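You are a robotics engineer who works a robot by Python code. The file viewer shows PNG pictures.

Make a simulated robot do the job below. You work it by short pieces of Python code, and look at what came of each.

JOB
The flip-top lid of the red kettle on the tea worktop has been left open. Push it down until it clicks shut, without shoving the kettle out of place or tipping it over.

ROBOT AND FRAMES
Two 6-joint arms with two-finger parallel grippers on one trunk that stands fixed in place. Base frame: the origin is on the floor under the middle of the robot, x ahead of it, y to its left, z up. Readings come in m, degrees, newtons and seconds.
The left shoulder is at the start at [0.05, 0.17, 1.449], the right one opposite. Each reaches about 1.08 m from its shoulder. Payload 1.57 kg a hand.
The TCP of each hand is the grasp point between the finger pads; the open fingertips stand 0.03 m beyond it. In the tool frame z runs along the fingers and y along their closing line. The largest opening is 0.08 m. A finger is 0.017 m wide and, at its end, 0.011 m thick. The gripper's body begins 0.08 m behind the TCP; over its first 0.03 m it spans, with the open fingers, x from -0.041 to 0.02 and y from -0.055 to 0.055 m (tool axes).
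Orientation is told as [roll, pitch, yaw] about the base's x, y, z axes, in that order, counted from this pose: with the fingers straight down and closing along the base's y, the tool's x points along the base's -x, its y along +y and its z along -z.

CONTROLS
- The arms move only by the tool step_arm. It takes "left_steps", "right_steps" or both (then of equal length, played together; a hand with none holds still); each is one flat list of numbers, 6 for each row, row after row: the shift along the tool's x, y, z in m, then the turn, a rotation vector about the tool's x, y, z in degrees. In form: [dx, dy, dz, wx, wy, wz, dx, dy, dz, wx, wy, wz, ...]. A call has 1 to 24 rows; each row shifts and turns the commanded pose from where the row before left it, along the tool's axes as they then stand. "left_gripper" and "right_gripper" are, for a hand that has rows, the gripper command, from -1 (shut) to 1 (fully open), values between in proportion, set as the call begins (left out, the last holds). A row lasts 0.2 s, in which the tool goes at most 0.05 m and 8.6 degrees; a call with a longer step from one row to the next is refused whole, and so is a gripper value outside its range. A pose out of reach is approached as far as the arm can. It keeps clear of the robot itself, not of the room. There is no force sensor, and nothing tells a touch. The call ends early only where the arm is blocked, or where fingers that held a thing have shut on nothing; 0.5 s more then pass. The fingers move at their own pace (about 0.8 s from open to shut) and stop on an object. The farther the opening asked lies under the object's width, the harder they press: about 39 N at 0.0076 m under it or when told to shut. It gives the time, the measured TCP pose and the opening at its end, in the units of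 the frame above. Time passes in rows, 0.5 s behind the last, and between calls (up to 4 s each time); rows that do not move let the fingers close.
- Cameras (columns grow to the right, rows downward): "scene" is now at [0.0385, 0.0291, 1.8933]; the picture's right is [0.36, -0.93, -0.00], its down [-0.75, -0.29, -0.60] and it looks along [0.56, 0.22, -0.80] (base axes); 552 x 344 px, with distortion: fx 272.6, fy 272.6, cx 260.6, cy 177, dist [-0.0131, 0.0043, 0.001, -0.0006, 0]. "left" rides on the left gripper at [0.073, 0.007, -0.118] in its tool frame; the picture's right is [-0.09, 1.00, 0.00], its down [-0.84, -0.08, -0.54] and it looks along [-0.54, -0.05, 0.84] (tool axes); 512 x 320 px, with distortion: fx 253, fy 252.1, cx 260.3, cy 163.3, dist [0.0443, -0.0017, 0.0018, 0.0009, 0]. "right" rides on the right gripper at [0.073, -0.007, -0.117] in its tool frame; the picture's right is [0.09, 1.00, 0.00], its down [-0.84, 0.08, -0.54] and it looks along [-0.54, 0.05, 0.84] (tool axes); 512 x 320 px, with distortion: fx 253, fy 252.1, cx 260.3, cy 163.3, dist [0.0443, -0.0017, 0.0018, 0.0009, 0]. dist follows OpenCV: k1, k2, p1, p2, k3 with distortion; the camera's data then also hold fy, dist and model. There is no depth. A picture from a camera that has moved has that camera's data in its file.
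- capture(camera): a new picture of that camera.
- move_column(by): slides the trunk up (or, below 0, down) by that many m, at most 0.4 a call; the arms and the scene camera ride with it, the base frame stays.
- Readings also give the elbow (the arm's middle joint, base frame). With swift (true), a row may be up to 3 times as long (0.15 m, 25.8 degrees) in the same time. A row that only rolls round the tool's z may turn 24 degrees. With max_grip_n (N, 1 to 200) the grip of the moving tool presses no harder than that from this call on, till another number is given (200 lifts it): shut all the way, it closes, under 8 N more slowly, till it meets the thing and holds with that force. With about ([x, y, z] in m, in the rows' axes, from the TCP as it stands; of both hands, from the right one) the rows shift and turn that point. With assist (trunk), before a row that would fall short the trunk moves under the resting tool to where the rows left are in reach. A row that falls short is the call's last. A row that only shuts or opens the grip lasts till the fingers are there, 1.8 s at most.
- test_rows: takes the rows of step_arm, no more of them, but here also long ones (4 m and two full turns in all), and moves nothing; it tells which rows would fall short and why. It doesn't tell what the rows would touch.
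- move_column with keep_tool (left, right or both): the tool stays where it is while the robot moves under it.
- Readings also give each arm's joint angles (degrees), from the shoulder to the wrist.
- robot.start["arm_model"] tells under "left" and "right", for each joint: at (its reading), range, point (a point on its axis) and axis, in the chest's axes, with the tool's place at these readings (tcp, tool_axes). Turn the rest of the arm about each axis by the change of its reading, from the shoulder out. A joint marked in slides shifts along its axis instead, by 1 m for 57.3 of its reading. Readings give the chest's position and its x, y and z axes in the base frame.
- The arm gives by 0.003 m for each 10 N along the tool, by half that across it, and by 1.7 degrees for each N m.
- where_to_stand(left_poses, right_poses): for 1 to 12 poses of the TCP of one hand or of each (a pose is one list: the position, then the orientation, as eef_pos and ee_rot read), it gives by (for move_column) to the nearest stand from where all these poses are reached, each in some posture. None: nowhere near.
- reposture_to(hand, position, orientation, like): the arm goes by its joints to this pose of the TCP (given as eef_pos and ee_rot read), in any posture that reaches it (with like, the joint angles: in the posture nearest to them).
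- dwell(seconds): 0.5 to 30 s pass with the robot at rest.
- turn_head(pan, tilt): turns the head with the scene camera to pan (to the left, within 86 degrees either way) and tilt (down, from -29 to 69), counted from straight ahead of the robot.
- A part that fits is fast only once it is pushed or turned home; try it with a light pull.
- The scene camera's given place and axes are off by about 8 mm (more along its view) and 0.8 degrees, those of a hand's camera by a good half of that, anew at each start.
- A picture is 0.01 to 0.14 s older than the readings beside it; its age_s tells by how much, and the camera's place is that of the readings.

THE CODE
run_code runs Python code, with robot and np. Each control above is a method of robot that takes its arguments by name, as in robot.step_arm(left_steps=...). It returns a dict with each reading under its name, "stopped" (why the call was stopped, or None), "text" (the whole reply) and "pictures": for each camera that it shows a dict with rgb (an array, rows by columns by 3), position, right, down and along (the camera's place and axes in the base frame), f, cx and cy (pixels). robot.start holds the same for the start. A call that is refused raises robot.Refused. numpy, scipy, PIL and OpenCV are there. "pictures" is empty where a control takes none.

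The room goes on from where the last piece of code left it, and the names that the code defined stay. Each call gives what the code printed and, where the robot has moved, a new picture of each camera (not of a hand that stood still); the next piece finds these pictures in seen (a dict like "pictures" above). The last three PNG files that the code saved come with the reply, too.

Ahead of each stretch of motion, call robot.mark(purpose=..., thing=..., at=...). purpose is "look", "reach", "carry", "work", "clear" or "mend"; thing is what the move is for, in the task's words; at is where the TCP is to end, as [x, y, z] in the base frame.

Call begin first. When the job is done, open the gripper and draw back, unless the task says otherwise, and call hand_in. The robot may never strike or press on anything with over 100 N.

Request:
begin()

```text
The code runs in /workdir/runs/start0.
clock: 0.0
left_eef_pos: [0.7942, 0.1704, 1.2265]
left_ee_rot: [0.1, 0.0, 0.0]
left_grip_width: 0.0801
left_joint angles: [0.0, 0.0, 9.3, 10.2, 0.0, -89.9, 0.0]
left_elbow: [0.692, 0.1714, 1.4512]
right_eef_pos: [0.7929, -0.1699, 1.2268]
right_ee_rot: [-0.1, 0.1, 0.0]
right_grip_width: 0.08
right_joint angles: [0.0, 0.0, 8.6, 11.0, 0.0, -90.0, 0.0]
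right_elbow: [0.6924, -0.1698, 1.4511]
trunk travel left (down, up): [-0.954, 0.016]
chest position: [0.0033, -0.0007, 1.4485]
chest axes: [[1.0, 0.0, -0.0018], [0.0, 1.0, 0.0], [0.0018, 0.0, 1.0]]
head pan, tilt: [21.1, 52.9]
at 0 s; pictures: scene, right, left
```

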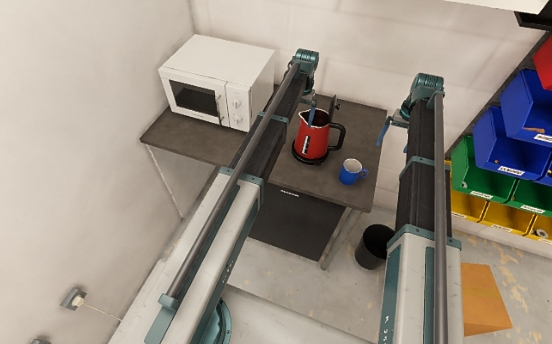

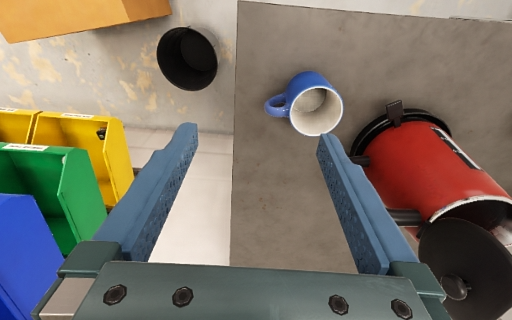

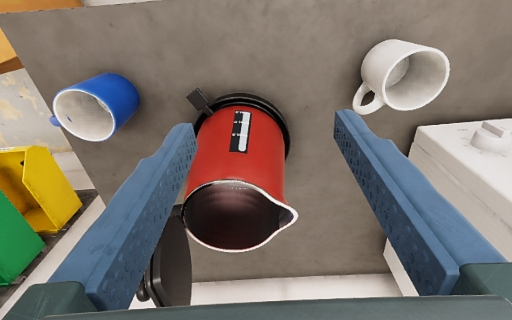

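```python
from PIL import Image
import cv2
P=robot.start['pictures']
for k,v in P.items():
    print(k,{a:b for a,b in v.items() if a!='rgb'})
print(robot.start['arm_model'])
def crop(p,box,s,name):
    im=Image.fromarray(np.asarray(p['rgb']).astype(np.uint8)).crop(box)
    im=im.resize((im.width*s,im.height*s),Image.BICUBIC); im.save(name)
crop(P['scene'],(270,70,390,190),8,'s.png')
crop(P['left'],(110,70,330,320),4,'l.png')
crop(P['right'],(332,80,512,320),4,'r.png')
```

```text
scene {'position': array([0.0385, 0.0291, 1.8933]), 'right': array([ 3.608e-01, -9.327e-01, -6.000e-04]), 'down': array([-0.7452, -0.2878, -0.6016]), 'along': array([ 0.5609,  0.2175, -0.7988]), 'f': 272.6, 'cx': 260.6, 'cy': 177.0, 'fy': 272.6, 'dist': array([-0.0131,  0.0043,  0.001 , -0.0006,  0.    ]), 'model': 'radial', 'age_s': 0.041}
right {'position': array([ 0.7202, -0.1769,  1.3445]), 'right': array([-9.230e-02,  9.958e-01, -7.000e-04]), 'down': array([0.8375, 0.078 , 0.5408]), 'along': array([ 0.5386,  0.0493, -0.8411]), 'f': 253.0, 'cx': 260.3, 'cy': 163.3, 'fy': 252.1, 'dist': array([ 0.0443, -0.0017,  0.0018,  0.0009,  0.    ]), 'model': 'radial', 'age_s': 0.033}
left {'position': array([0.721 , 0.1775, 1.3452]), 'right': array([8.990e-02, 9.959e-01, 1.000e-04]), 'down': array([ 0.8379, -0.0757,  0.5406]), 'along': array([ 0.5383, -0.0485, -0.8413]), 'f': 253.0, 'cx': 260.3, 'cy': 163.3, 'fy': 252.1, 'dist': array([ 0.0443, -0.0017,  0.0018,  0.0009,  0.    ]), 'model': 'radial', 'age_s': 0.035}
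{'left': {'at': [0.01, 0.0, 9.33, 10.23, 0.01, -89.94, -0.02], 'range': [[-107.0, 107.0], [0.0, 0.0], [0.0, 14.0], [0.0, 14.0], [-164.0, 164.0], [-115.0, 115.0], [-172.0, 172.0]], 'point': [[0.0476, 0.17, -0.1092], [0.0474, 0.17, 0.0008], [0.4903, 0.17, 0.0016], [0.6888, 0.1701, 0.0019], [0.6888, 0.1701, 0.0019], [0.7888, 0.1701, 0.0021], [0.789, 0.1701, -0.0629]], 'axis': [[-0.0018, 0.0, 1.0], [0.0, 0.0, 0.0], [1.0, 0.0001, 0.0018], [1.0, 0.0001, 0.0018], [-1.0, -0.0001, -0.0018], [0.0001, -1.0, 0.0002], [-0.0029, 0.0002, 1.0]], 'slides': [False, False, True, True, False, False, False], 'tcp': [0.7895, 0.17, -0.2179], 'tool_axes': [[-1.0, 0.0002, -0.0029], [0.0002, 1.0, -0.0002], [0.0029, -0.0002, -1.0]]}, 'right': {'at': [0.0, 0.01, 8.6, 10.97, 0.0, -89.96, 0.0], 'range': [[-107.0, 107.0], [0.0, 0.0], [0.0, 14.0], [0.0, 14.0], [-164.0, 164.0], [-115.0, 115.0], [-172.0, 172.0]], 'point': [[0.0476, -0.17, -0.1092], [0.0474, -0.17, 0.0008], [0.4775, -0.17, 0.0016], [0.6889, -0.17, 0.0019], [0.6889, -0.17, 0.0019], [0.7889, -0.17, 0.0021], [0.7891, -0.17, -0.0629]], 'axis': [[0.0018, 0.0, -1.0], [0.0, 0.0, 0.0], [1.0, 0.0, 0.0018], [1.0, 0.0, 0.0018], [1.0, 0.0, 0.0018], [0.0, -1.0, 0.0001], [0.0025, -0.0001, -1.0]], 'slides': [False, False, True, True, False, False, False], 'tcp': [0.7894, -0.17, -0.2179], 'tool_axes': [[-1.0, 0.0, -0.0025], [0.0, 1.0, -0.0001], [0.0025, -0.0001, -1.0]]}}
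at 0 s; pictures: s.png, l.png, r.png
```

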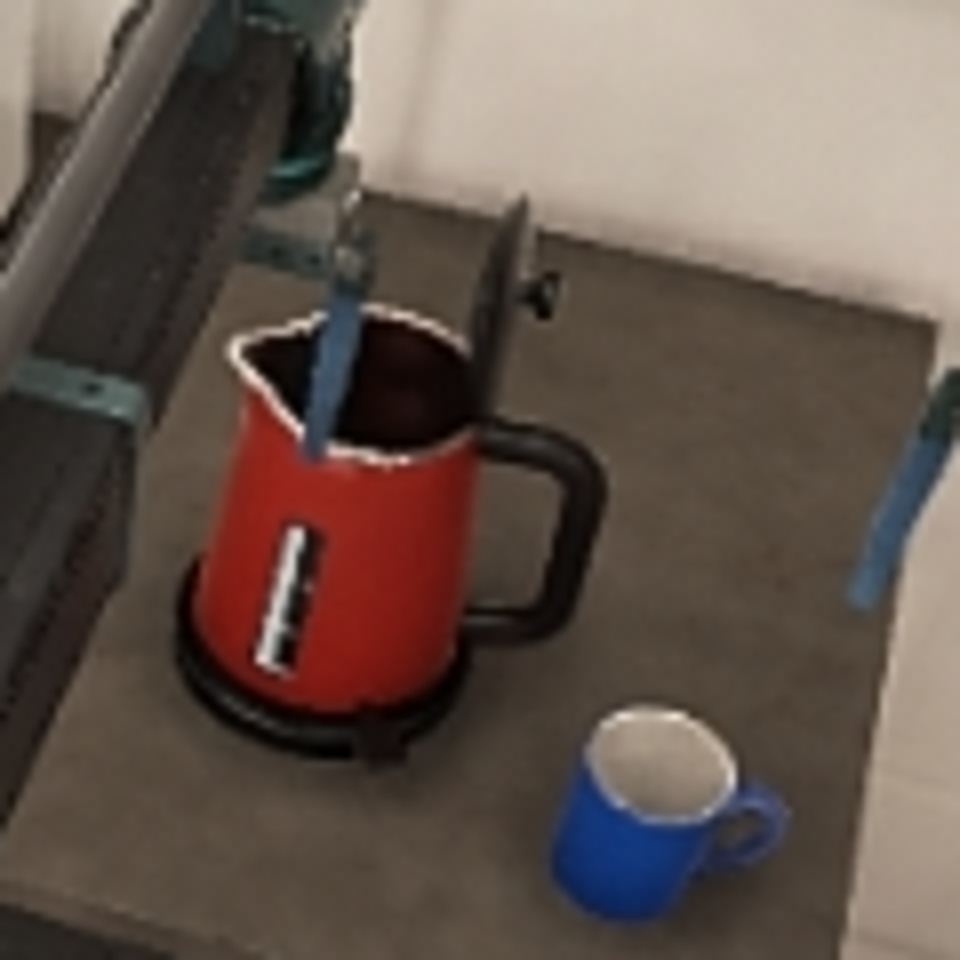

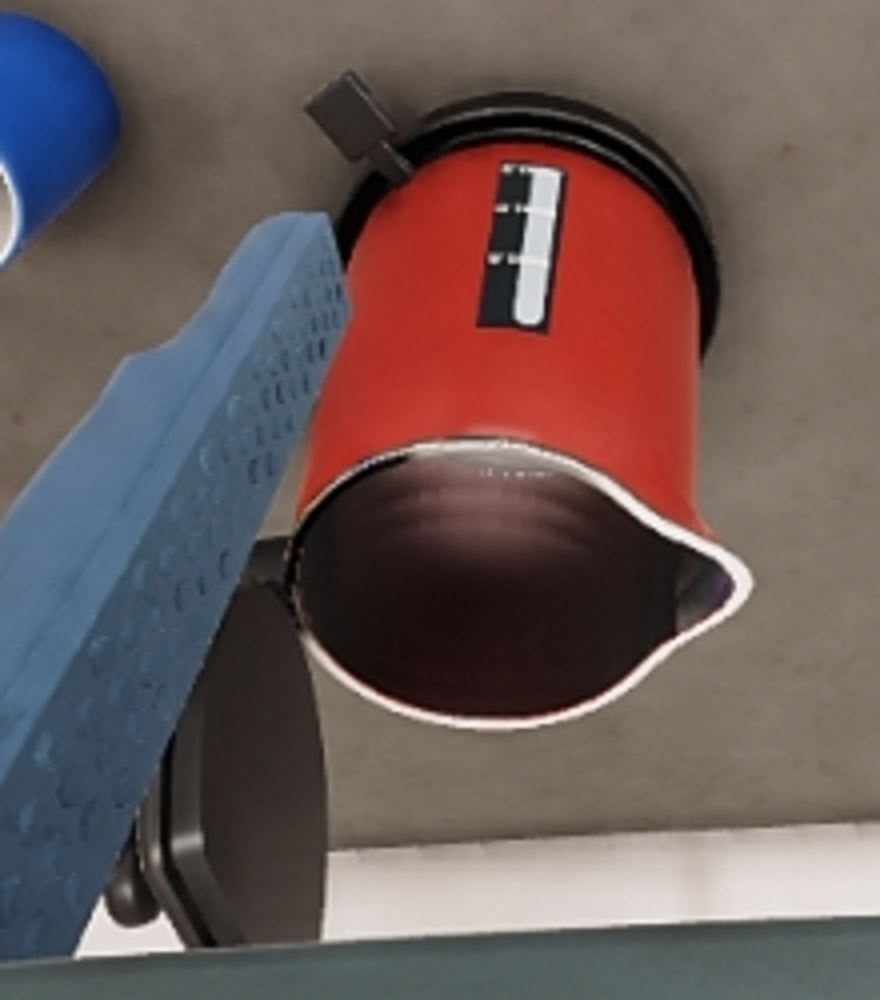

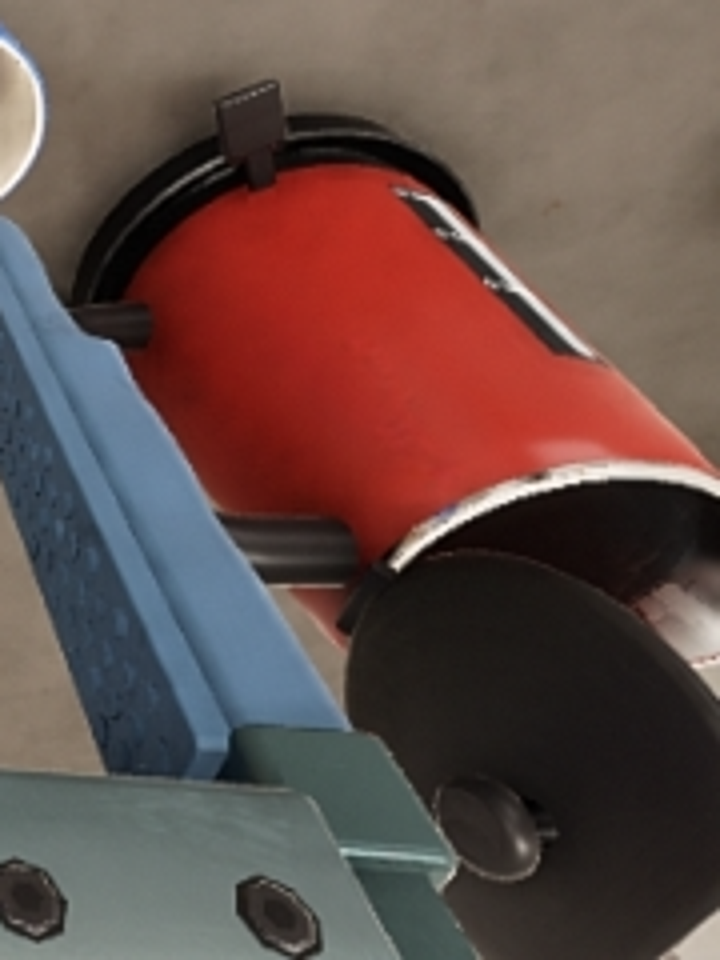

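```python
def KD(p): return np.array([[p['f'],0,p['cx']],[0,p['fy'],p['cy']],[0,0,1.]]),np.array(p['dist'],float)
def RR(p): return np.array([p['right'],p['down'],p['along']],float)
def ray(p,uv):
    K,D=KD(p); n=cv2.undistortPoints(np.array([[uv]],float),K,D)[0,0]
    d=RR(p).T@np.array([n[0],n[1],1]); return np.array(p['position'],float),d/np.linalg.norm(d)
def proj(p,X):
    K,D=KD(p); X=np.atleast_2d(X).astype(float); c=(X-p['position'])@RR(p).T
    return cv2.projectPoints(c,np.zeros(3),np.zeros(3),K,D)[0][:,0]
def tri(obs):
    A=np.zeros((3,3));b=np.zeros(3)
    for p,uv in obs:
        o,d=ray(p,uv);M=np.eye(3)-np.outer(d,d);A+=M;b+=M@o
    X=np.linalg.solve(A,b)
    return X,[np.round(proj(p,X)[0]-uv,1) for p,uv in obs]
def onz(p,uv,z):
    o,d=ray(p,uv);return o+d*(z-o[2])/d[2]
S=lambda u,v:(P['scene'],np.array([270+u/8-.5,70+v/8-.5]))
L=lambda u,v:(P['left'],np.array([110+u/4-.5,70+v/4-.5]))
Rr=lambda u,v:(P['right'],np.array([332+u/4-.5,80+v/4-.5]))
np.set_printoptions(precision=4,suppress=True)
print('spout',tri([S(228,350),L(753,582)]))
print('knob',tri([S(547,295),Rr(487,828)]))
print('knob3',tri([S(547,295),Rr(487,828),L(125,870)]))
print('lever a',tri([L(304,106),Rr(217,99)]))
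print('lever b',tri([L(349,68),Rr(277,80)]))
print('gauge top',tri([L(478,326),Rr(556,353),S(325,532)]))
print('gauge top',tri([L(478,326),Rr(556,353)]))
print('gauge bot',tri([L(501,163),Rr(392,187),S(295,675)]))
print('gauge bot',tri([L(501,163),Rr(392,187)]))
print('mug',tri([(P['left'],np.array([83.5,114])),(P['right'],np.array([316,111])),S(662,765)]))
print('hinge',tri([L(292,575),Rr(362,598)]))
for z in (1.05,1.07,1.09):
    print(z,[onz(*L(*q),z)[:2] for q in [(297,600),(490,440),(490,727),(753,582),(340,480),(350,680)]])
```

```text
spout (array([0.8603, 0.1933, 1.2045]), [array([-0.,  0.]), array([-0.2,  0.1])])
knob (array([0.9752, 0.0594, 1.1811]), [array([-0.7,  1.9]), array([1.4, 8.3])])
knob3 (array([0.9527, 0.0462, 1.1965]), [array([2.3, 3. ]), array([9.9, 9.9]), array([9. , 0.5])])
lever a (array([0.8446, 0.043 , 0.9338]), [array([0.3, 1.6]), array([ 0.4, -1.6])])
lever b (array([0.8331, 0.0644, 0.9328]), [array([0.4, 2.9]), array([ 0.9, -2.9])])
gauge top (array([0.888 , 0.1256, 1.0615]), [array([3.3, 5.1]), array([7.3, 4.3]), array([1.3, 3.4])])
gauge top (array([0.8858, 0.1209, 1.0533]), [array([0.1, 0.8]), array([ 0.1, -0.8])])
gauge bot (array([0.8726, 0.1245, 0.9616]), [array([1.1, 5.7]), array([7.6, 2.9]), array([1.2, 3.6])])
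gauge bot (array([0.8718, 0.1216, 0.9458]), [array([0.2, 1.7]), array([ 0.5, -1.7])])
mug (array([ 0.8409, -0.0772,  1.0125]), [array([1.3, 6.2]), array([8.6, 1.1]), array([2. , 2.9])])
hinge (array([0.9491, 0.0552, 1.1048]), [array([-0.1,  4.1]), array([-0.1, -4.1])])
1.05 [array([1.0059, 0.0283]), array([0.934 , 0.1172]), array([1.0903, 0.0938]), array([1.0129, 0.211 ]), array([0.9471, 0.0593]), array([1.0544, 0.039 ])]
1.07 [array([0.9866, 0.0384]), array([0.9196, 0.1213]), array([1.0653, 0.0995]), array([0.9931, 0.2087]), array([0.9318, 0.0673]), array([1.0318, 0.0484])]
1.09 [array([0.9673, 0.0485]), array([0.9051, 0.1254]), array([1.0403, 0.1051]), array([0.9733, 0.2064]), array([0.9165, 0.0753]), array([1.0092, 0.0578])]
at 0 s; pictures: none, as the robot has not moved
```

```python
crop(P['scene'],(130,20,552,300),4,'s.png')
crop(P['left'],(0,0,512,320),3,'l.png')
crop(P['right'],(0,0,512,320),3,'r.png')
for y in (0.1704-0.0455,-0.17+0.0455):
    print(proj(P['scene'],[0.7935,y,1.1965]))
print(S(316,455)[1],S(860,608)[1])
```

```text
[[310.4892 130.5084]]
[[379.9931 148.5757]]
[309.    126.375] [377.  145.5]
at 0 s; pictures: s.png, l.png, r.png
```

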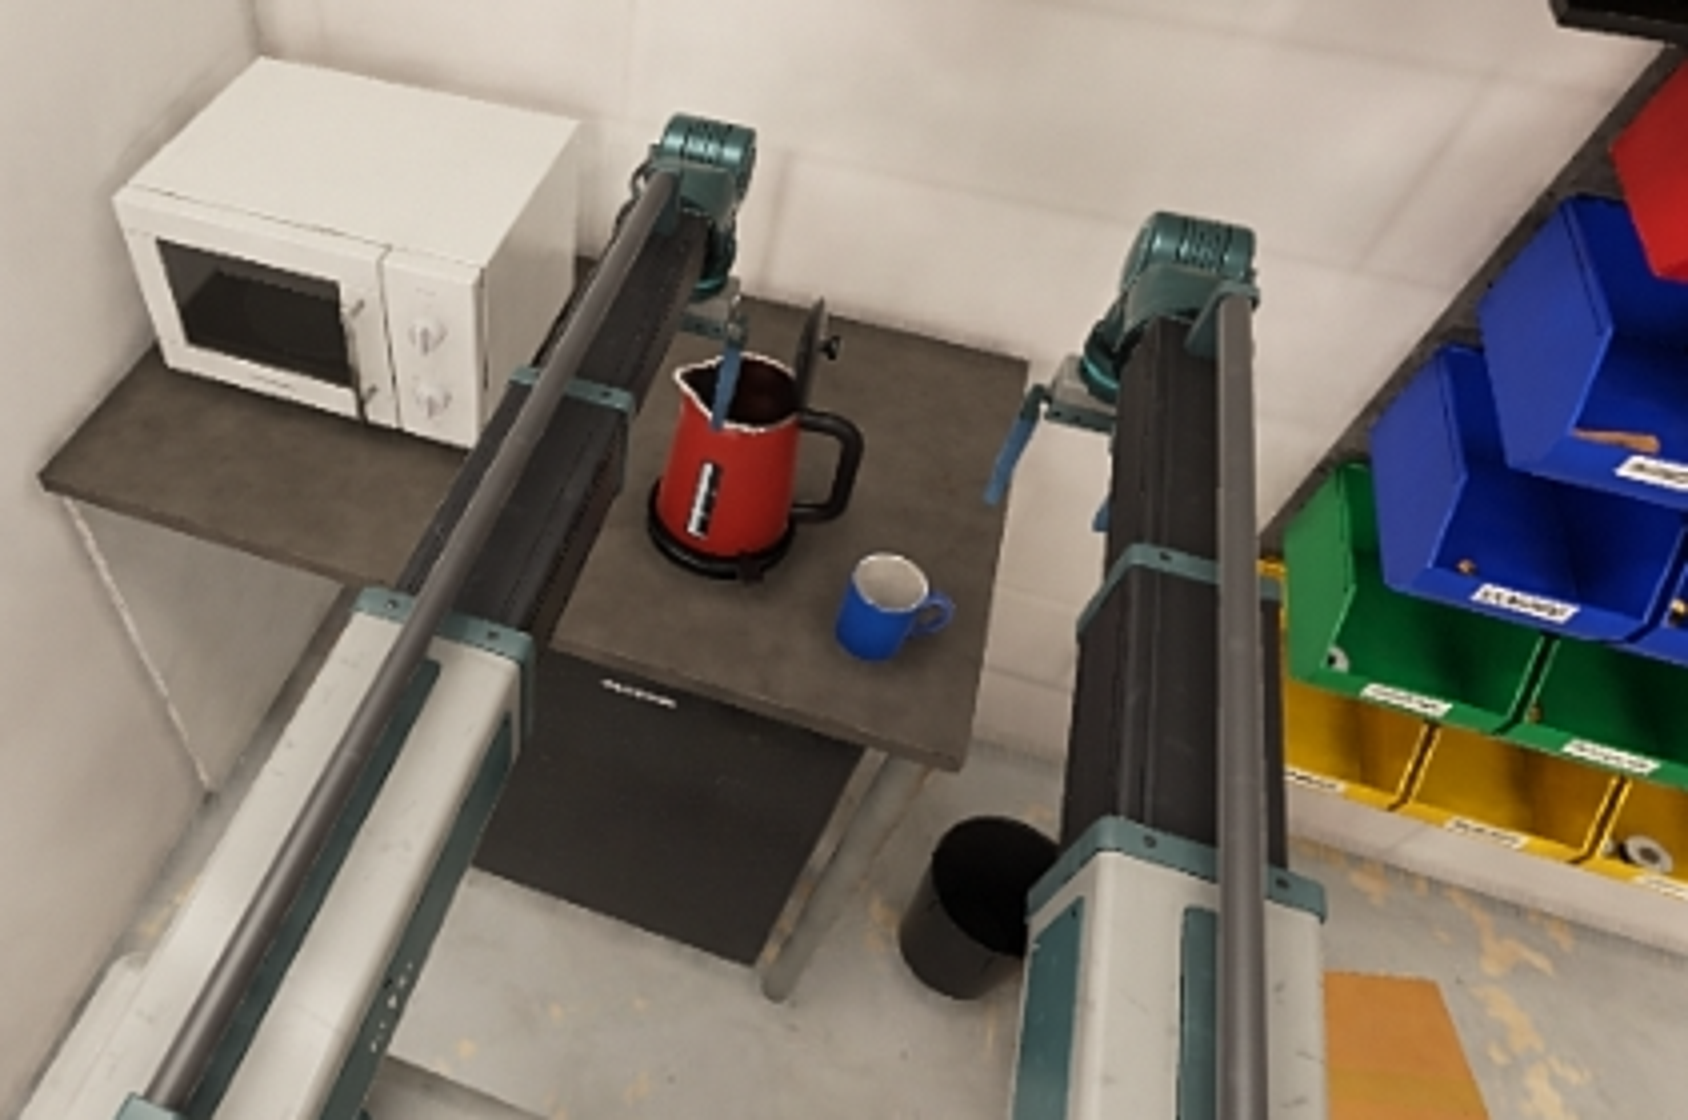

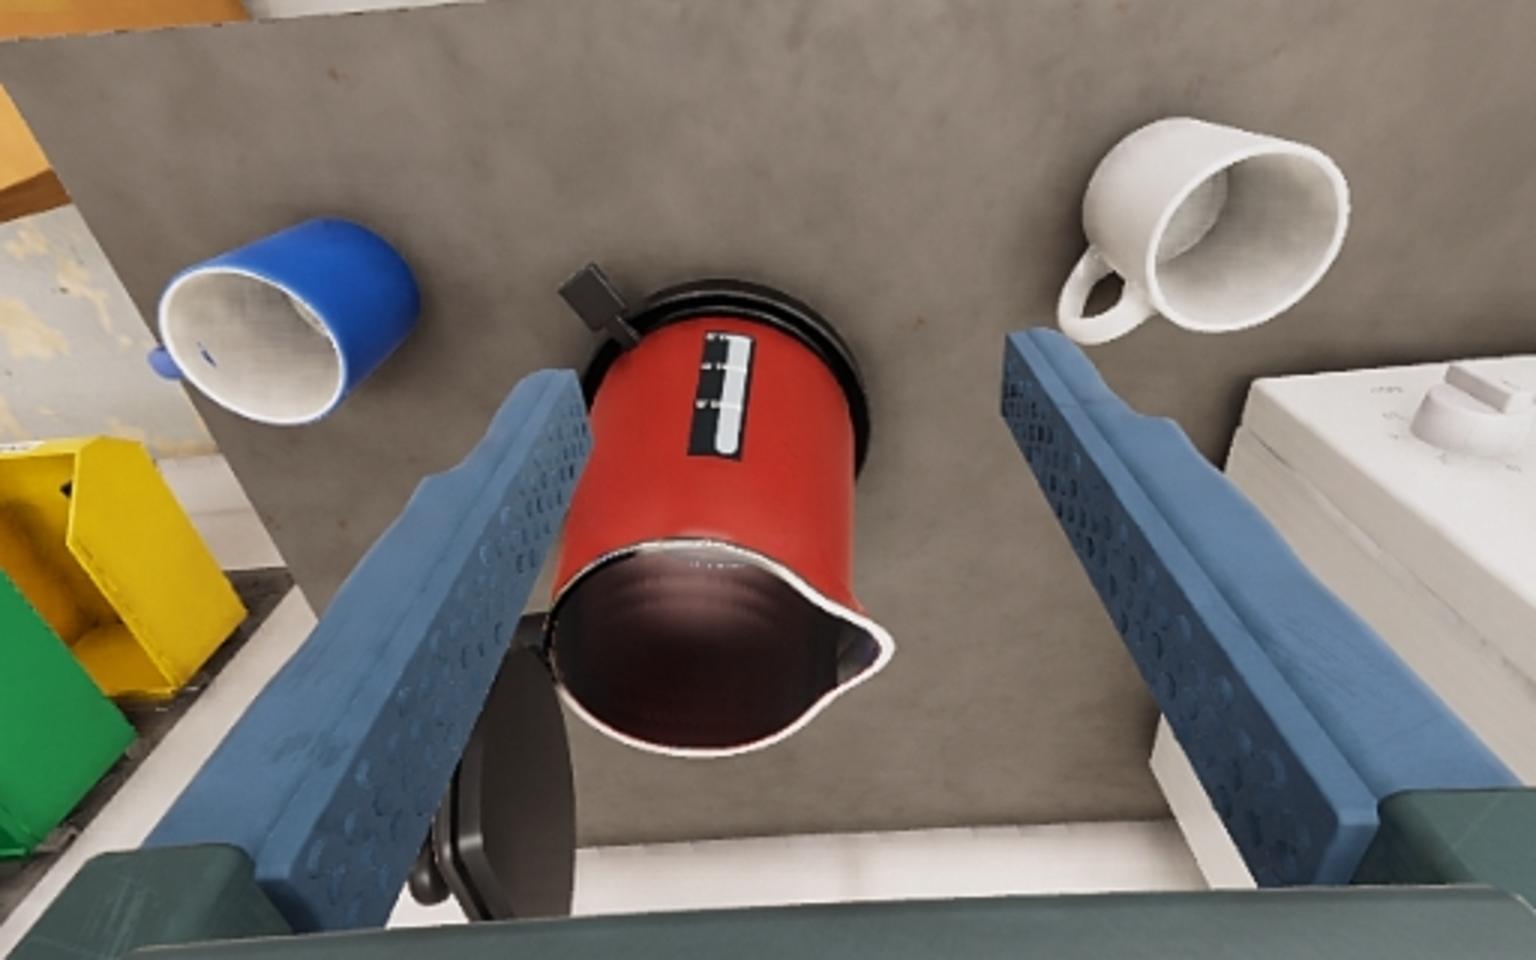

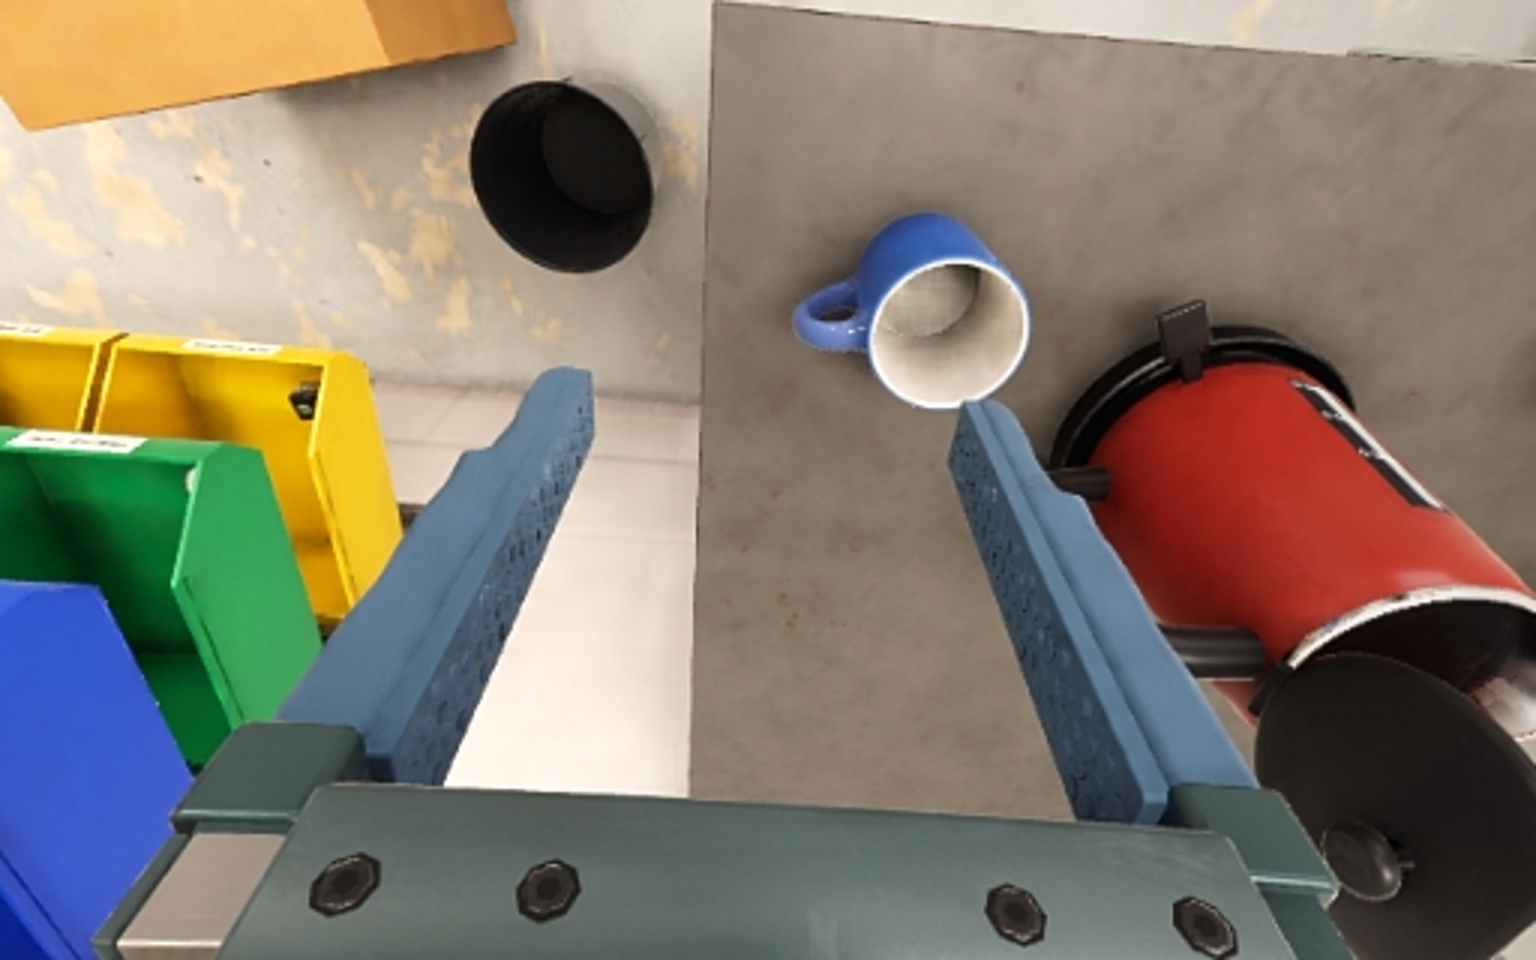

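```python
from scipy.optimize import least_squares
from scipy.spatial.transform import Rotation as Rot
s4=lambda u,v:('scene',np.array([130+u/4-.5,20+v/4-.5]))
s8=lambda u,v:('scene',S(u,v)[1])
l3=lambda u,v:('left',np.array([u/3-.5,v/3-.5])); r3=lambda u,v:('right',np.array([u/3-.5,v/3-.5]))
l4=lambda u,v:('left',L(u,v)[1]); r4=lambda u,v:('right',Rr(u,v)[1])
pts={'levA':[l4(304,106),r4(217,99)],'levB':[l4(349,68),r4(277,80)],
'gT':[l4(478,326),r4(556,353),s8(325,532)],'gB':[l4(501,163),r4(392,187),s8(295,675)],
'spot1':[l3(337,73),r3(1022,87)],'spot2':[l4(787,150),r4(551,208)],
'corner':[s4(967,757),r3(715,1)],'box':[s4(1437,980),r3(28,131)],
'y1':[l3(69,541),r3(312,455)],'y2':[l3(108,437),r3(335,352)],'y3':[l3(140,443),r3(363,365)],
'knob':[s8(549,295),r4(487,828)]}
rim=[l4(*q) for q in [(490,440),(400,450),(330,492),(490,727),(420,717),(350,680),(308,635),(570,711),(570,455)]]+[r4(*q) for q in [(400,558),(450,512),(520,482),(600,468),(680,474)]]+[s8(*q) for q in [(390,459),(350,455),(440,447),(468,432),(385,310),(425,322),(460,345)]]
mug=[l3(*q) for q in [(162,318),(220,269),(290,293),(342,370),(290,421),(220,402)]]+[r3(*q) for q in [(872,340),(950,261),(1027,325),(945,406),(895,282),(1005,280),(892,388)]]+[s8(*q) for q in [(588,752),(645,708),(736,780),(675,822),(705,728),(615,798)]]
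spout=[l4(750,582),s8(231,350)]
front=[l3(0,40),l3(250,19),l3(480,2),r3(715,1),r3(1100,35),r3(1530,68),s4(967,757),s4(560,636),s4(40,474)]
side=[l3(0,83),l3(130,293),l3(290,570),r3(715,1),r3(701,400),r3(690,790),s4(967,757),s4(1029,362)]
back=[l3(580,848),l3(1170,818),s4(1029,362),s4(760,297)]
tcp={'left':np.array([0.7942,0.1704,1.2265]),'right':np.array([0.7929,-0.1699,1.2268])}
known=[(l3(574,370),tcp['left']+[-.0085,-.04,-.03]),(l3(591,440),tcp['left']+[.0085,-.04,-.03]),(l3(1008,336),tcp['left']+[-.0085,.04,-.03]),(l3(1003,412),tcp['left']+[.0085,.04,-.03]),
(r3(591,371),tcp['right']+[-.0085,-.04,-.03]),(r3(594,440),tcp['right']+[.0085,-.04,-.03]),(r3(964,402),tcp['right']+[-.0085,.04,-.03]),(r3(949,468),tcp['right']+[.0085,.04,-.03]),
(s8(315,458),tcp['left']+[-.0085,-.0455,-.03]),(s8(860,610),tcp['right']+[-.0085,.0455,-.03])]
for (c,uv),X in known: print(c,proj(P[c],X)[0]-uv)
names=['scene','left','right']
def adj(p,e):
    q=dict(p);R=RR(p);q['position']=np.array(p['position'])+R.T@e[:3]
    R2=(R.T@Rot.from_rotvec(e[3:]).as_matrix()).T
    q['right'],q['down'],q['along']=R2;return q
def un(x):
    return {n:adj(P[n],x[6*i:6*i+6]) for i,n in enumerate(names)}
th=np.linspace(0,2*np.pi,721)
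def cdist(p,uv,X):
    U=proj(p,X);i=np.argmin(np.linalg.norm(U[:-1]-uv,axis=1));t=U[i+1]-U[i];t/=np.linalg.norm(t);d=uv-U[i];return t[0]*d[1]-t[1]*d[0]
def circ(c,r): return np.c_[c[0]+r*np.cos(th),c[1]+r*np.sin(th),0*th+c[2]]
def res(x,wk=0.4):
    C=un(x);r=[]
    for i,n in enumerate(names):
        f=1 if i==0 else .6
        r+=list(x[6*i:6*i+3]/(np.array([.005,.005,.008])*f))+list(x[6*i+3:6*i+6]/(np.radians(.6)*f))
    k=x[18:22];m=x[22:26];sp=x[26:28];tz,xf,ys,xb,ta=x[28:33]
    r+=[cdist(C[c],uv,circ(k,k[3]))/.6 for c,uv in rim]+[cdist(C[c],uv,circ(m,m[3]))/.6 for c,uv in mug]
    for c,uv in spout: r+=list((proj(C[c],[sp[0],sp[1],k[2]])[0]-uv)/1.)
    t=np.linspace(0,1,200)
    for c,uv in front: yy=-.3+t*1.3; r.append(cdist(C[c],uv,np.c_[xf-ta*yy,yy,0*t+tz])/.7)
    for c,uv in back: yy=-.3+t*1.3; r.append(cdist(C[c],uv,np.c_[xb-ta*yy,yy,0*t+tz])/.7)
    for c,uv in side: xx=.65+t*.8; r.append(cdist(C[c],uv,np.c_[xx,ys+ta*(xx-1),0*t+tz])/.7)
    for j,(n,o) in enumerate(pts.items()):
        for c,uv in o: r+=list((proj(C[c],x[33+3*j:36+3*j])[0]-uv)/.7)
    for (c,uv),X in known: r+=list((proj(C[c],X)[0]-uv)*(wk if c!='scene' else 1))
    return np.array(r)
x0=np.r_[np.zeros(18),.96,.11,1.1,.06,.84,-.08,1.0,.04,.96,.2,.9,.71,-.18,1.31,0,np.concatenate([tri([(P[c],uv) for c,uv in o])[0] for o in pts.values()])]
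sol=least_squares(res,x0,loss='soft_l1',x_scale=.01);x=sol.x
print(sol.cost,len(sol.fun),np.abs(sol.fun).max())
for i in range(3):print(names[i],x[6*i:6*i+3],np.degrees(x[6*i+3:6*i+6]))
sd=np.sqrt(np.diag(np.linalg.inv(sol.jac.T@sol.jac)))
print('rim',x[18:22],sd[18:22],'mug',x[22:26],'spout',x[26:28],'table',x[28:33])
for j,n in enumerate(pts):print(n,x[33+3*j:36+3*j])
print(np.round(sol.fun,1))
C=un(x);E={n:x[6*i:6*i+6].copy() for i,n in enumerate(names)}
```

```text
left [5.1997 5.2704]
left [5.2726 4.8291]
left [-13.3161   6.0244]
left [-12.771    4.7242]
right [ 1.3665 -5.9675]
right [ 1.4575 -4.7772]
right [ 4.0694 -5.4049]
right [ 3.1944 -4.3552]
scene [1.0671 5.1394]
scene [2.6987 4.56  ]
22.396306420437362 155 4.046034789121924
scene [ 0.0022  0.0011 -0.0073] [-1.0507  0.1897  0.2351]
left [-0.0019  0.0002  0.0194] [-0.0506 -0.0805  0.0106]
right [ 0.002  -0.0027 -0.0028] [-0.0891 -0.1387  0.2866]
rim [0.9525 0.1192 1.1049 0.0597] [0.0027 0.0013 0.0029 0.0009] mug [ 0.8473 -0.0826  0.991   0.0375] spout [0.9531 0.1987] table [ 0.8957  0.7206 -0.2081  1.3958  0.001 ]
levA [0.8467 0.0454 0.9342]
levB [0.8352 0.0661 0.934 ]
gT [0.8847 0.1213 1.0558]
gB [0.872  0.1212 0.9502]
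spot1 [ 0.7446 -0.0479  0.8944]
spot2 [0.8988 0.2413 0.8935]
corner [ 0.721  -0.2077  0.9015]
box [ 0.9163 -0.9568  0.4369]
y1 [ 1.1533 -0.622   0.6602]
y2 [ 1.0976 -0.6503  0.5274]
y3 [ 1.1124 -0.6256  0.5216]
knob [0.9504 0.0439 1.1879]
[ 0.4  0.2 -0.9 -1.8  0.3  0.4 -0.6  0.1  4.  -0.1 -0.2  0.   0.7 -0.9
 -0.6 -0.2 -0.4  0.8  0.1  0.5 -0.6  0.6  1.2  0.2  0.1 -1.9  0.6 -2.6
  1.1  1.1  0.  -1.3 -0.2 -0.  -0.8 -0.4 -0.  -0.3 -0.6  0.1 -0.2 -0.3
  0.4 -0.   0.2 -0.6 -0.1  0.5 -0.1  2.1 -1.2 -0.7  0.6  0.2  0.5  0.5
 -0.2  0.1  0.  -0.1  0.2 -0.6  0.2 -0.8  0.8  0.3 -1.  -0.1  1.2 -0.1
  1.   0.2 -0.2 -0.5  0.5  0.4 -0.9 -0.2 -0.1  0.8 -0.2  0.1 -0.  -0.
 -0.9 -0.1  1.   0.   0.5  0.1 -0.6  0.  -0.2 -0.   0.1  0.1 -0.2 -0.1
  0.1  0.   0.  -0.3  0.3  0.   0.3  0.  -0.3  0.   0.2  0.  -0.2  0.1
  0.1  0.   0.  -0.6  0.3 -0.3  0.2  0.   0.1  0.  -0.1  0.   0.   0.
 -0.   0.   0.5  0.  -0.5  0.1 -0.2  0.  -0.   0.  -0.1  0.5  1.1 -0.3
 -0.5 -0.5  0.5 -0.1 -0.4 -0.  -0.2  0.1 -0.6 -0.1 -0.4 -0.9 -0.1  0.2
 -1. ]
at 0 s; pictures: none, as the robot has not moved
```

```python
def cropg(p,box,s,name,g=.55,ov=None):
    a=(255*(np.asarray(p['rgb'])/255.)**g).astype(np.uint8)
    im=Image.fromarray(a).crop(box); im=np.array(im.resize((im.width*s,im.height*s),Image.BICUBIC))
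    if ov is not None:
        for X,col in ov:
            U=(proj(p,X)+.5-np.array(box[:2]))*s
            for u in U:
                if np.all(np.abs(u)<5000): cv2.circle(im,(int(round(u[0])),int(round(u[1]))),1 if len(U)>10 else 4,col,-1)
    Image.fromarray(im).save(name)
ov=[(circ(x[18:21],x[21])[::8],(0,255,0))]
cropg(C['scene'],(290,85,354,140),16,'s.png',ov=ov)
cropg(C['left'],(125,170,245,320),7,'l.png',ov=ov)
cropg(C['right'],(400,185,512,320),8,'r.png',ov=ov)
```

```text
at 0 s; pictures: s.png, l.png, r.png
```

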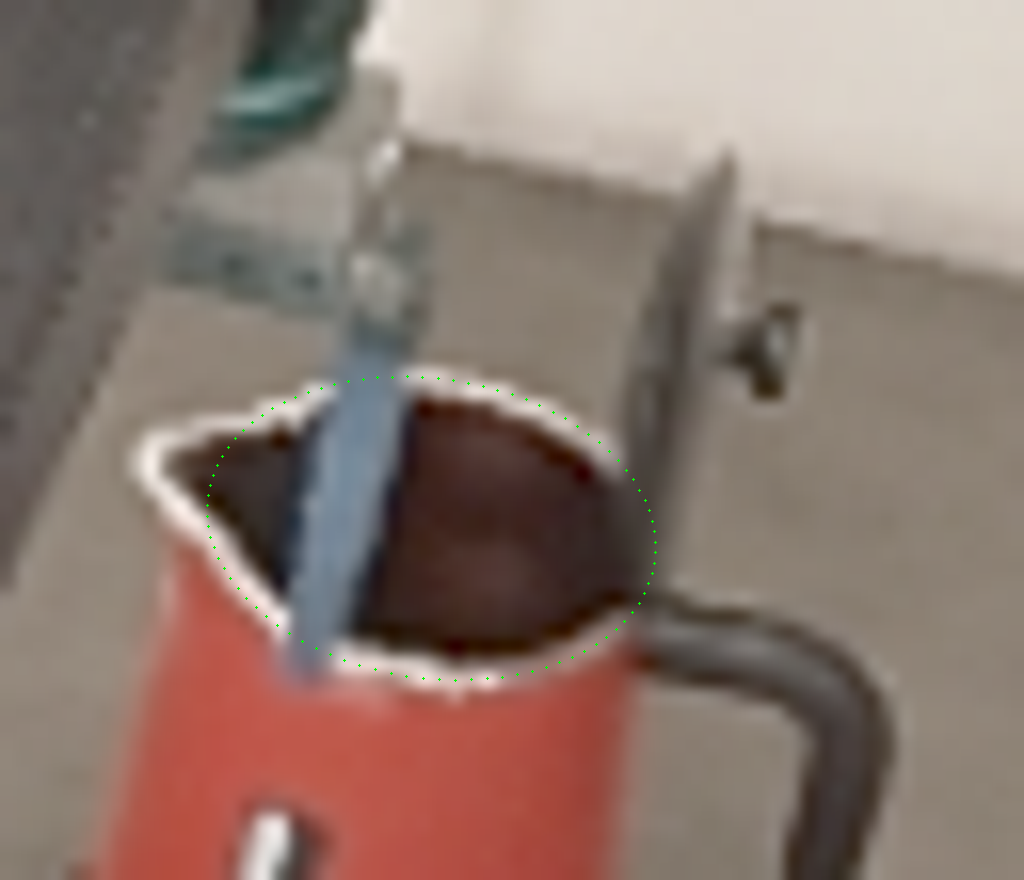

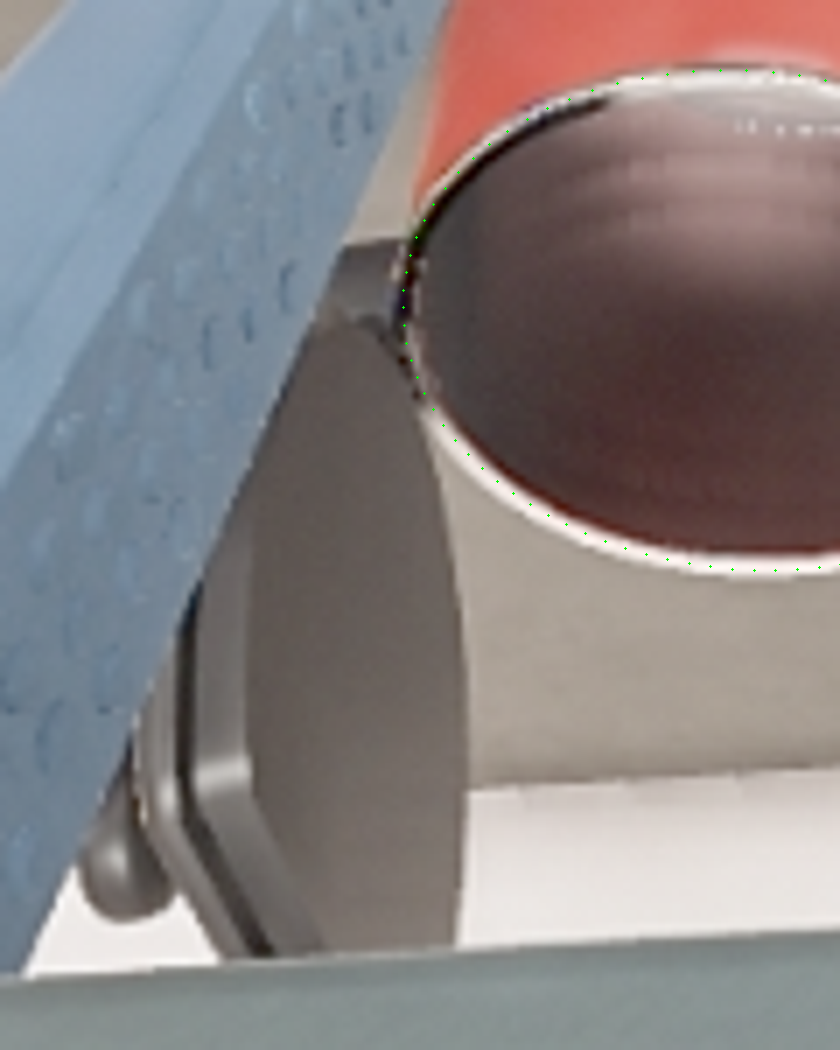

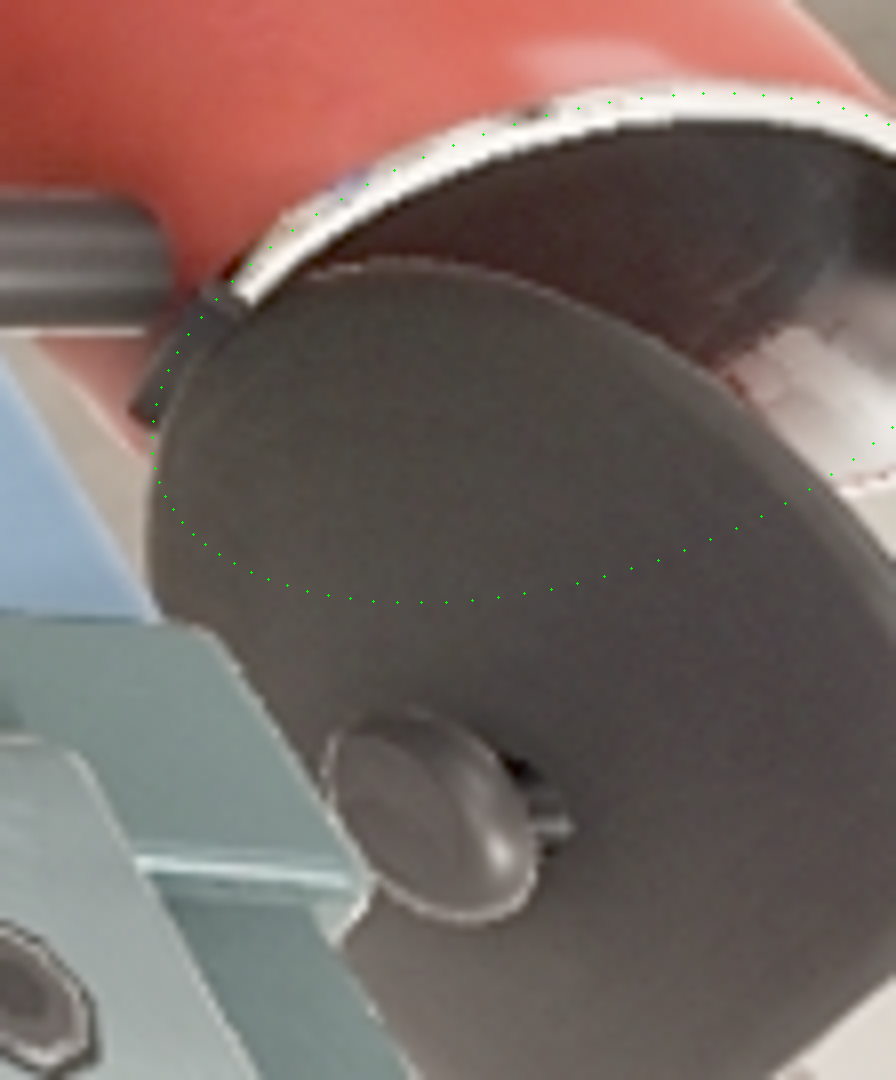

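```python
r8=lambda u,v:('right',np.array([400+u/8-.5,185+v/8-.5]))
l7=lambda u,v:('left',np.array([125+u/7-.5,170+v/7-.5]))
s16=lambda u,v:('scene',np.array([290+u/16-.5,85+v/16-.5]))
T=lambda o:tri([(C[c],uv) for c,uv in o])
print('hinge near end',T([r8(222,303),l7(377,327)]))
print('hinge on z',[onz(C['right'],r8(*q)[1],1.108) for q in [(222,303),(150,418)]])
print('knob',T([r8(435,815),s16(772,352),l7(135,840)]))
edge=[r8(*q) for q in [(147,540),(160,425),(215,340),(300,278),(410,259),(560,295),(700,365),(890,980),(785,1070)]]+[l7(*q) for q in [(178,640),(175,780),(205,870),(250,950)]]
plug=[l7(*q) for q in [(250,560),(248,680),(254,790),(290,880),(325,945),(458,930),(468,780),(463,620),(440,480),(410,385)]]
def lidc(c,r,a,psi,off=0):
    e=np.array([np.cos(psi),np.sin(psi),0]);f=np.array([-np.sin(psi),np.cos(psi),0]);z=np.array([0,0,1.])
    u=f*np.cos(a)+z*np.sin(a);n=-f*np.sin(a)+z*np.cos(a)
    return c+n*off+r*(np.outer(np.cos(th),e)+np.outer(np.sin(th),u))
def rs(y):
    r=[cdist(C[c],uv,lidc(y[:3],y[3],y[4],y[5])) for c,uv in edge]+[cdist(C[c],uv,lidc(y[:3],y[6],y[4],y[5],-y[7])) for c,uv in plug]
    U=proj(C['scene'],lidc(y[:3],y[3],y[4],y[5]));r+=list(U[np.argmin(U[:,1])]-s16(728,148)[1])
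    return np.r_[r,(y[3]-.061)/.002,(y[6]-.057)/.002]
so=least_squares(rs,[.952,.066,1.175,.061,1.45,0,.057,.006],x_scale=.01,diff_step=1e-4);y=so.x
print(y,np.degrees(y[4:6]),np.round(so.fun,1))
ov=[(lidc(y[:3],y[3],y[4],y[5])[::8],(0,255,0)),(lidc(y[:3],y[6],y[4],y[5],-y[7])[::8],(255,255,0))]
cropg(C['scene'],(290,85,354,140),12,'s.png',ov=ov)
cropg(C['left'],(125,170,245,320),5,'l.png',ov=ov)
cropg(C['right'],(400,185,512,320),6,'r.png',ov=ov)
```

```text
hinge near end (array([0.9388, 0.0577, 1.1089]), [array([ 0. , -0.2]), array([-0. ,  0.2])])
hinge on z [array([0.94  , 0.0588, 1.108 ]), array([0.9672, 0.0587, 1.108 ])]
knob (array([0.9503, 0.0448, 1.1882]), [array([0.5, 0.4]), array([ 0.2, -0.4]), array([ 0.4, -2.2])])
[0.9442 0.0621 1.1643 0.0513 1.3824 0.008  0.0549 0.0094] [79.2072  0.4587] [ 1.6  0.3 -1.9 -2.  -1.   0.3  2.7 -1.4 -0.4  0.3 -2.2 -0.5  2.2  0.5
 -0.8 -2.1  0.3  2.4 -0.2  0.  -0.3  0.   0.9 -1.2  3.9 -4.9 -1.1]
at 0 s; pictures: s.png, l.png, r.png
```

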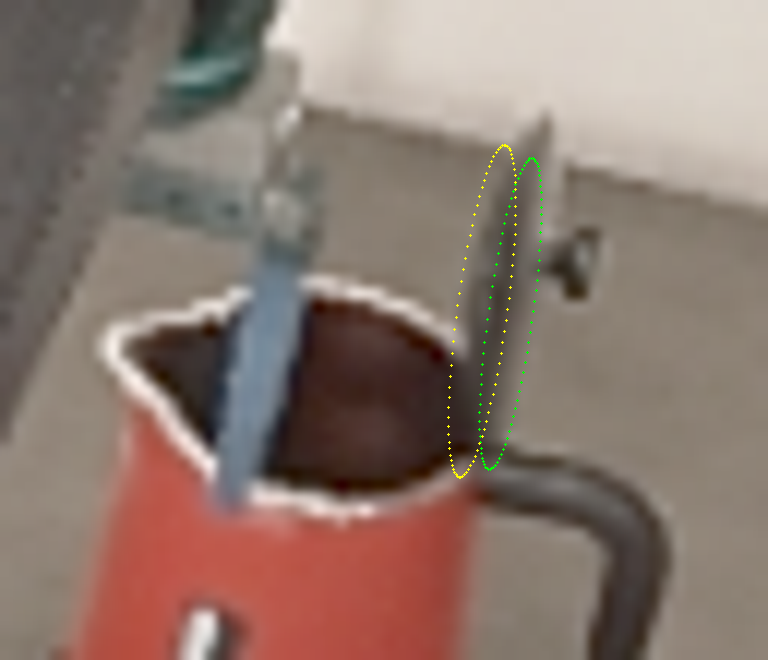

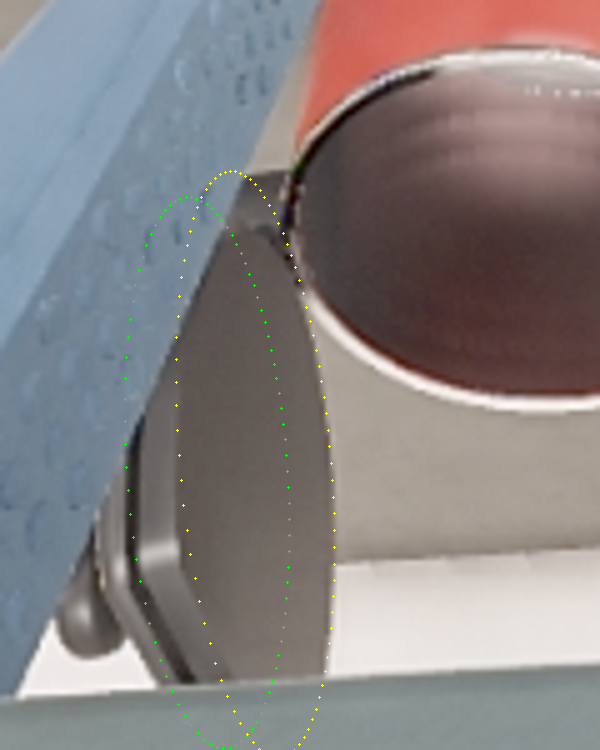

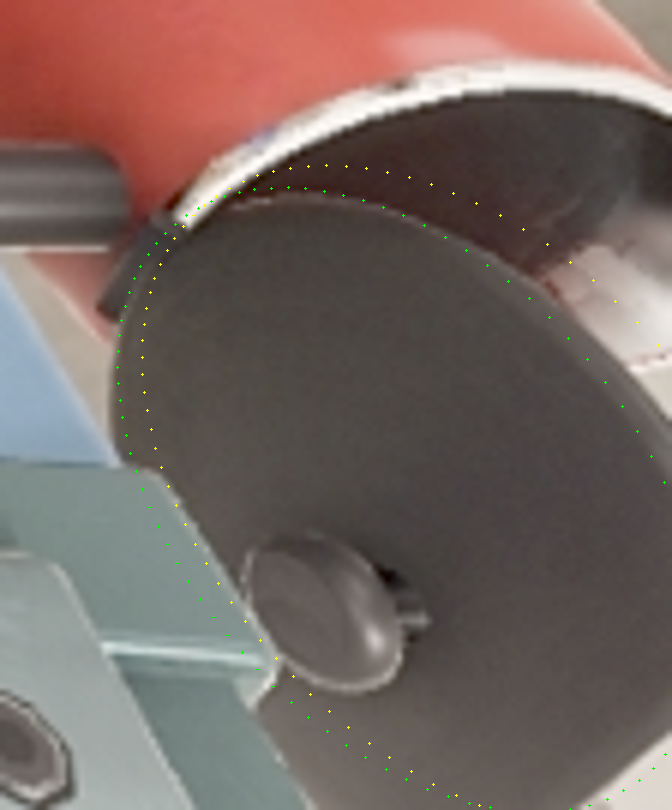

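```python
edge=[r8(*q) for q in [(147,540),(160,425),(215,340),(300,278),(410,259),(560,295),(700,370),(800,475),(890,600)]]+[l7(*q) for q in [(178,640),(175,740)]]
chord=[r8(890,980),r8(785,1070),l7(205,870),l7(250,950)]
plug=[l7(*q) for q in [(250,560),(248,680),(251,760),(458,930),(468,780),(463,620),(440,480),(410,385),(345,322)]]
def axes(a,psi):
    e=np.array([np.cos(psi),np.sin(psi),0]);f=np.array([-np.sin(psi),np.cos(psi),0]);z=np.array([0,0,1.])
    return e,f*np.cos(a)+z*np.sin(a),-f*np.sin(a)+z*np.cos(a)
def chl(y,off=0):
    e,u,n=axes(y[4],y[5]);w=np.sqrt(y[3]**2-y[8]**2)
    return y[:3]+u*y[8]+n*off+np.outer(np.linspace(-w,w,60),e)
def rs(y):
    r=[cdist(C[c],uv,lidc(y[:3],y[3],y[4],y[5])) for c,uv in edge]+[cdist(C[c],uv,lidc(y[:3],y[6],y[4],y[5],-y[7])) for c,uv in plug]
    r+=[cdist(C[c],uv,chl(y)) for c,uv in chord]+[cdist(C[c],uv,chl(y,-y[7])) for c,uv in [l7(290,880),l7(325,945)]]
    r+=list(proj(C['scene'],chl(y)[-1])[0]-s16(728,148)[1])+list(proj(C['left'],chl(y)[0])[0]-l7(178,795)[1])
    return np.r_[r,(y[3]-.06)/.004,(y[6]-.056)/.004]
so=least_squares(rs,[.952,.066,1.17,.06,1.45,0,.055,.006,.04],x_scale=.01,diff_step=1e-4);y=so.x
print(y,np.degrees(y[4:6]),np.round(so.fun,1)); print(chl(y)[[0,-1]])
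e,u,n=axes(y[4],y[5]);H=np.array([.953,.058,1.109])
kn=np.array([.9503,.0448,1.1882])
for nm,X in [('centre',y[:3]),('chord',chl(y)[30]),('knob',kn)]: print(nm,(X-H)@u,(X-H)@n)
o,d=ray(C['right'],r8(545,810)[1]);X=o+d*(.9515-o[0])/d[0];print('stem foot',X,(X-H)@u,(X-H)@n)
ov=[(lidc(y[:3],y[3],y[4],y[5])[::8],(0,255,0)),(lidc(y[:3],y[6],y[4],y[5],-y[7])[::8],(255,255,0)),(chl(y),(255,0,0)),(lidc(kn,.013,y[4],y[5])[::12],(0,255,255))]
cropg(C['scene'],(290,85,354,140),12,'s.png',ov=ov)
cropg(C['left'],(125,170,245,320),5,'l.png',ov=ov)
cropg(C['right'],(400,185,512,320),6,'r.png',ov=ov)
```

```text
[0.9515 0.0654 1.17   0.0587 1.408  0.0096 0.053  0.0067 0.0425] [80.6708  0.5493] [-0.   0.3 -0.5  0.1  0.6  0.6  1.1 -0.8 -2.3  0.8  0.3 -0.4 -0.4 -0.5
  1.   0.6 -0.1 -0.4 -0.7  0.7 -1.3 -0.9  0.8  0.7 -0.8 -1.  -0.5 -0.3
 -0.2  1.7 -0.3 -0.8]
[[0.9109 0.0719 1.2119]
 [0.992  0.0726 1.2119]]
centre 0.061373821207689 0.0026061213919002595
chord 0.10382490488640932 0.0026061213919002734
knob 0.07601691372974435 0.02583815293618649
stem foot [0.9515 0.0612 1.185 ] 0.07552420054959923 0.009193829929213897
at 0 s; pictures: s.png, l.png, r.png
```

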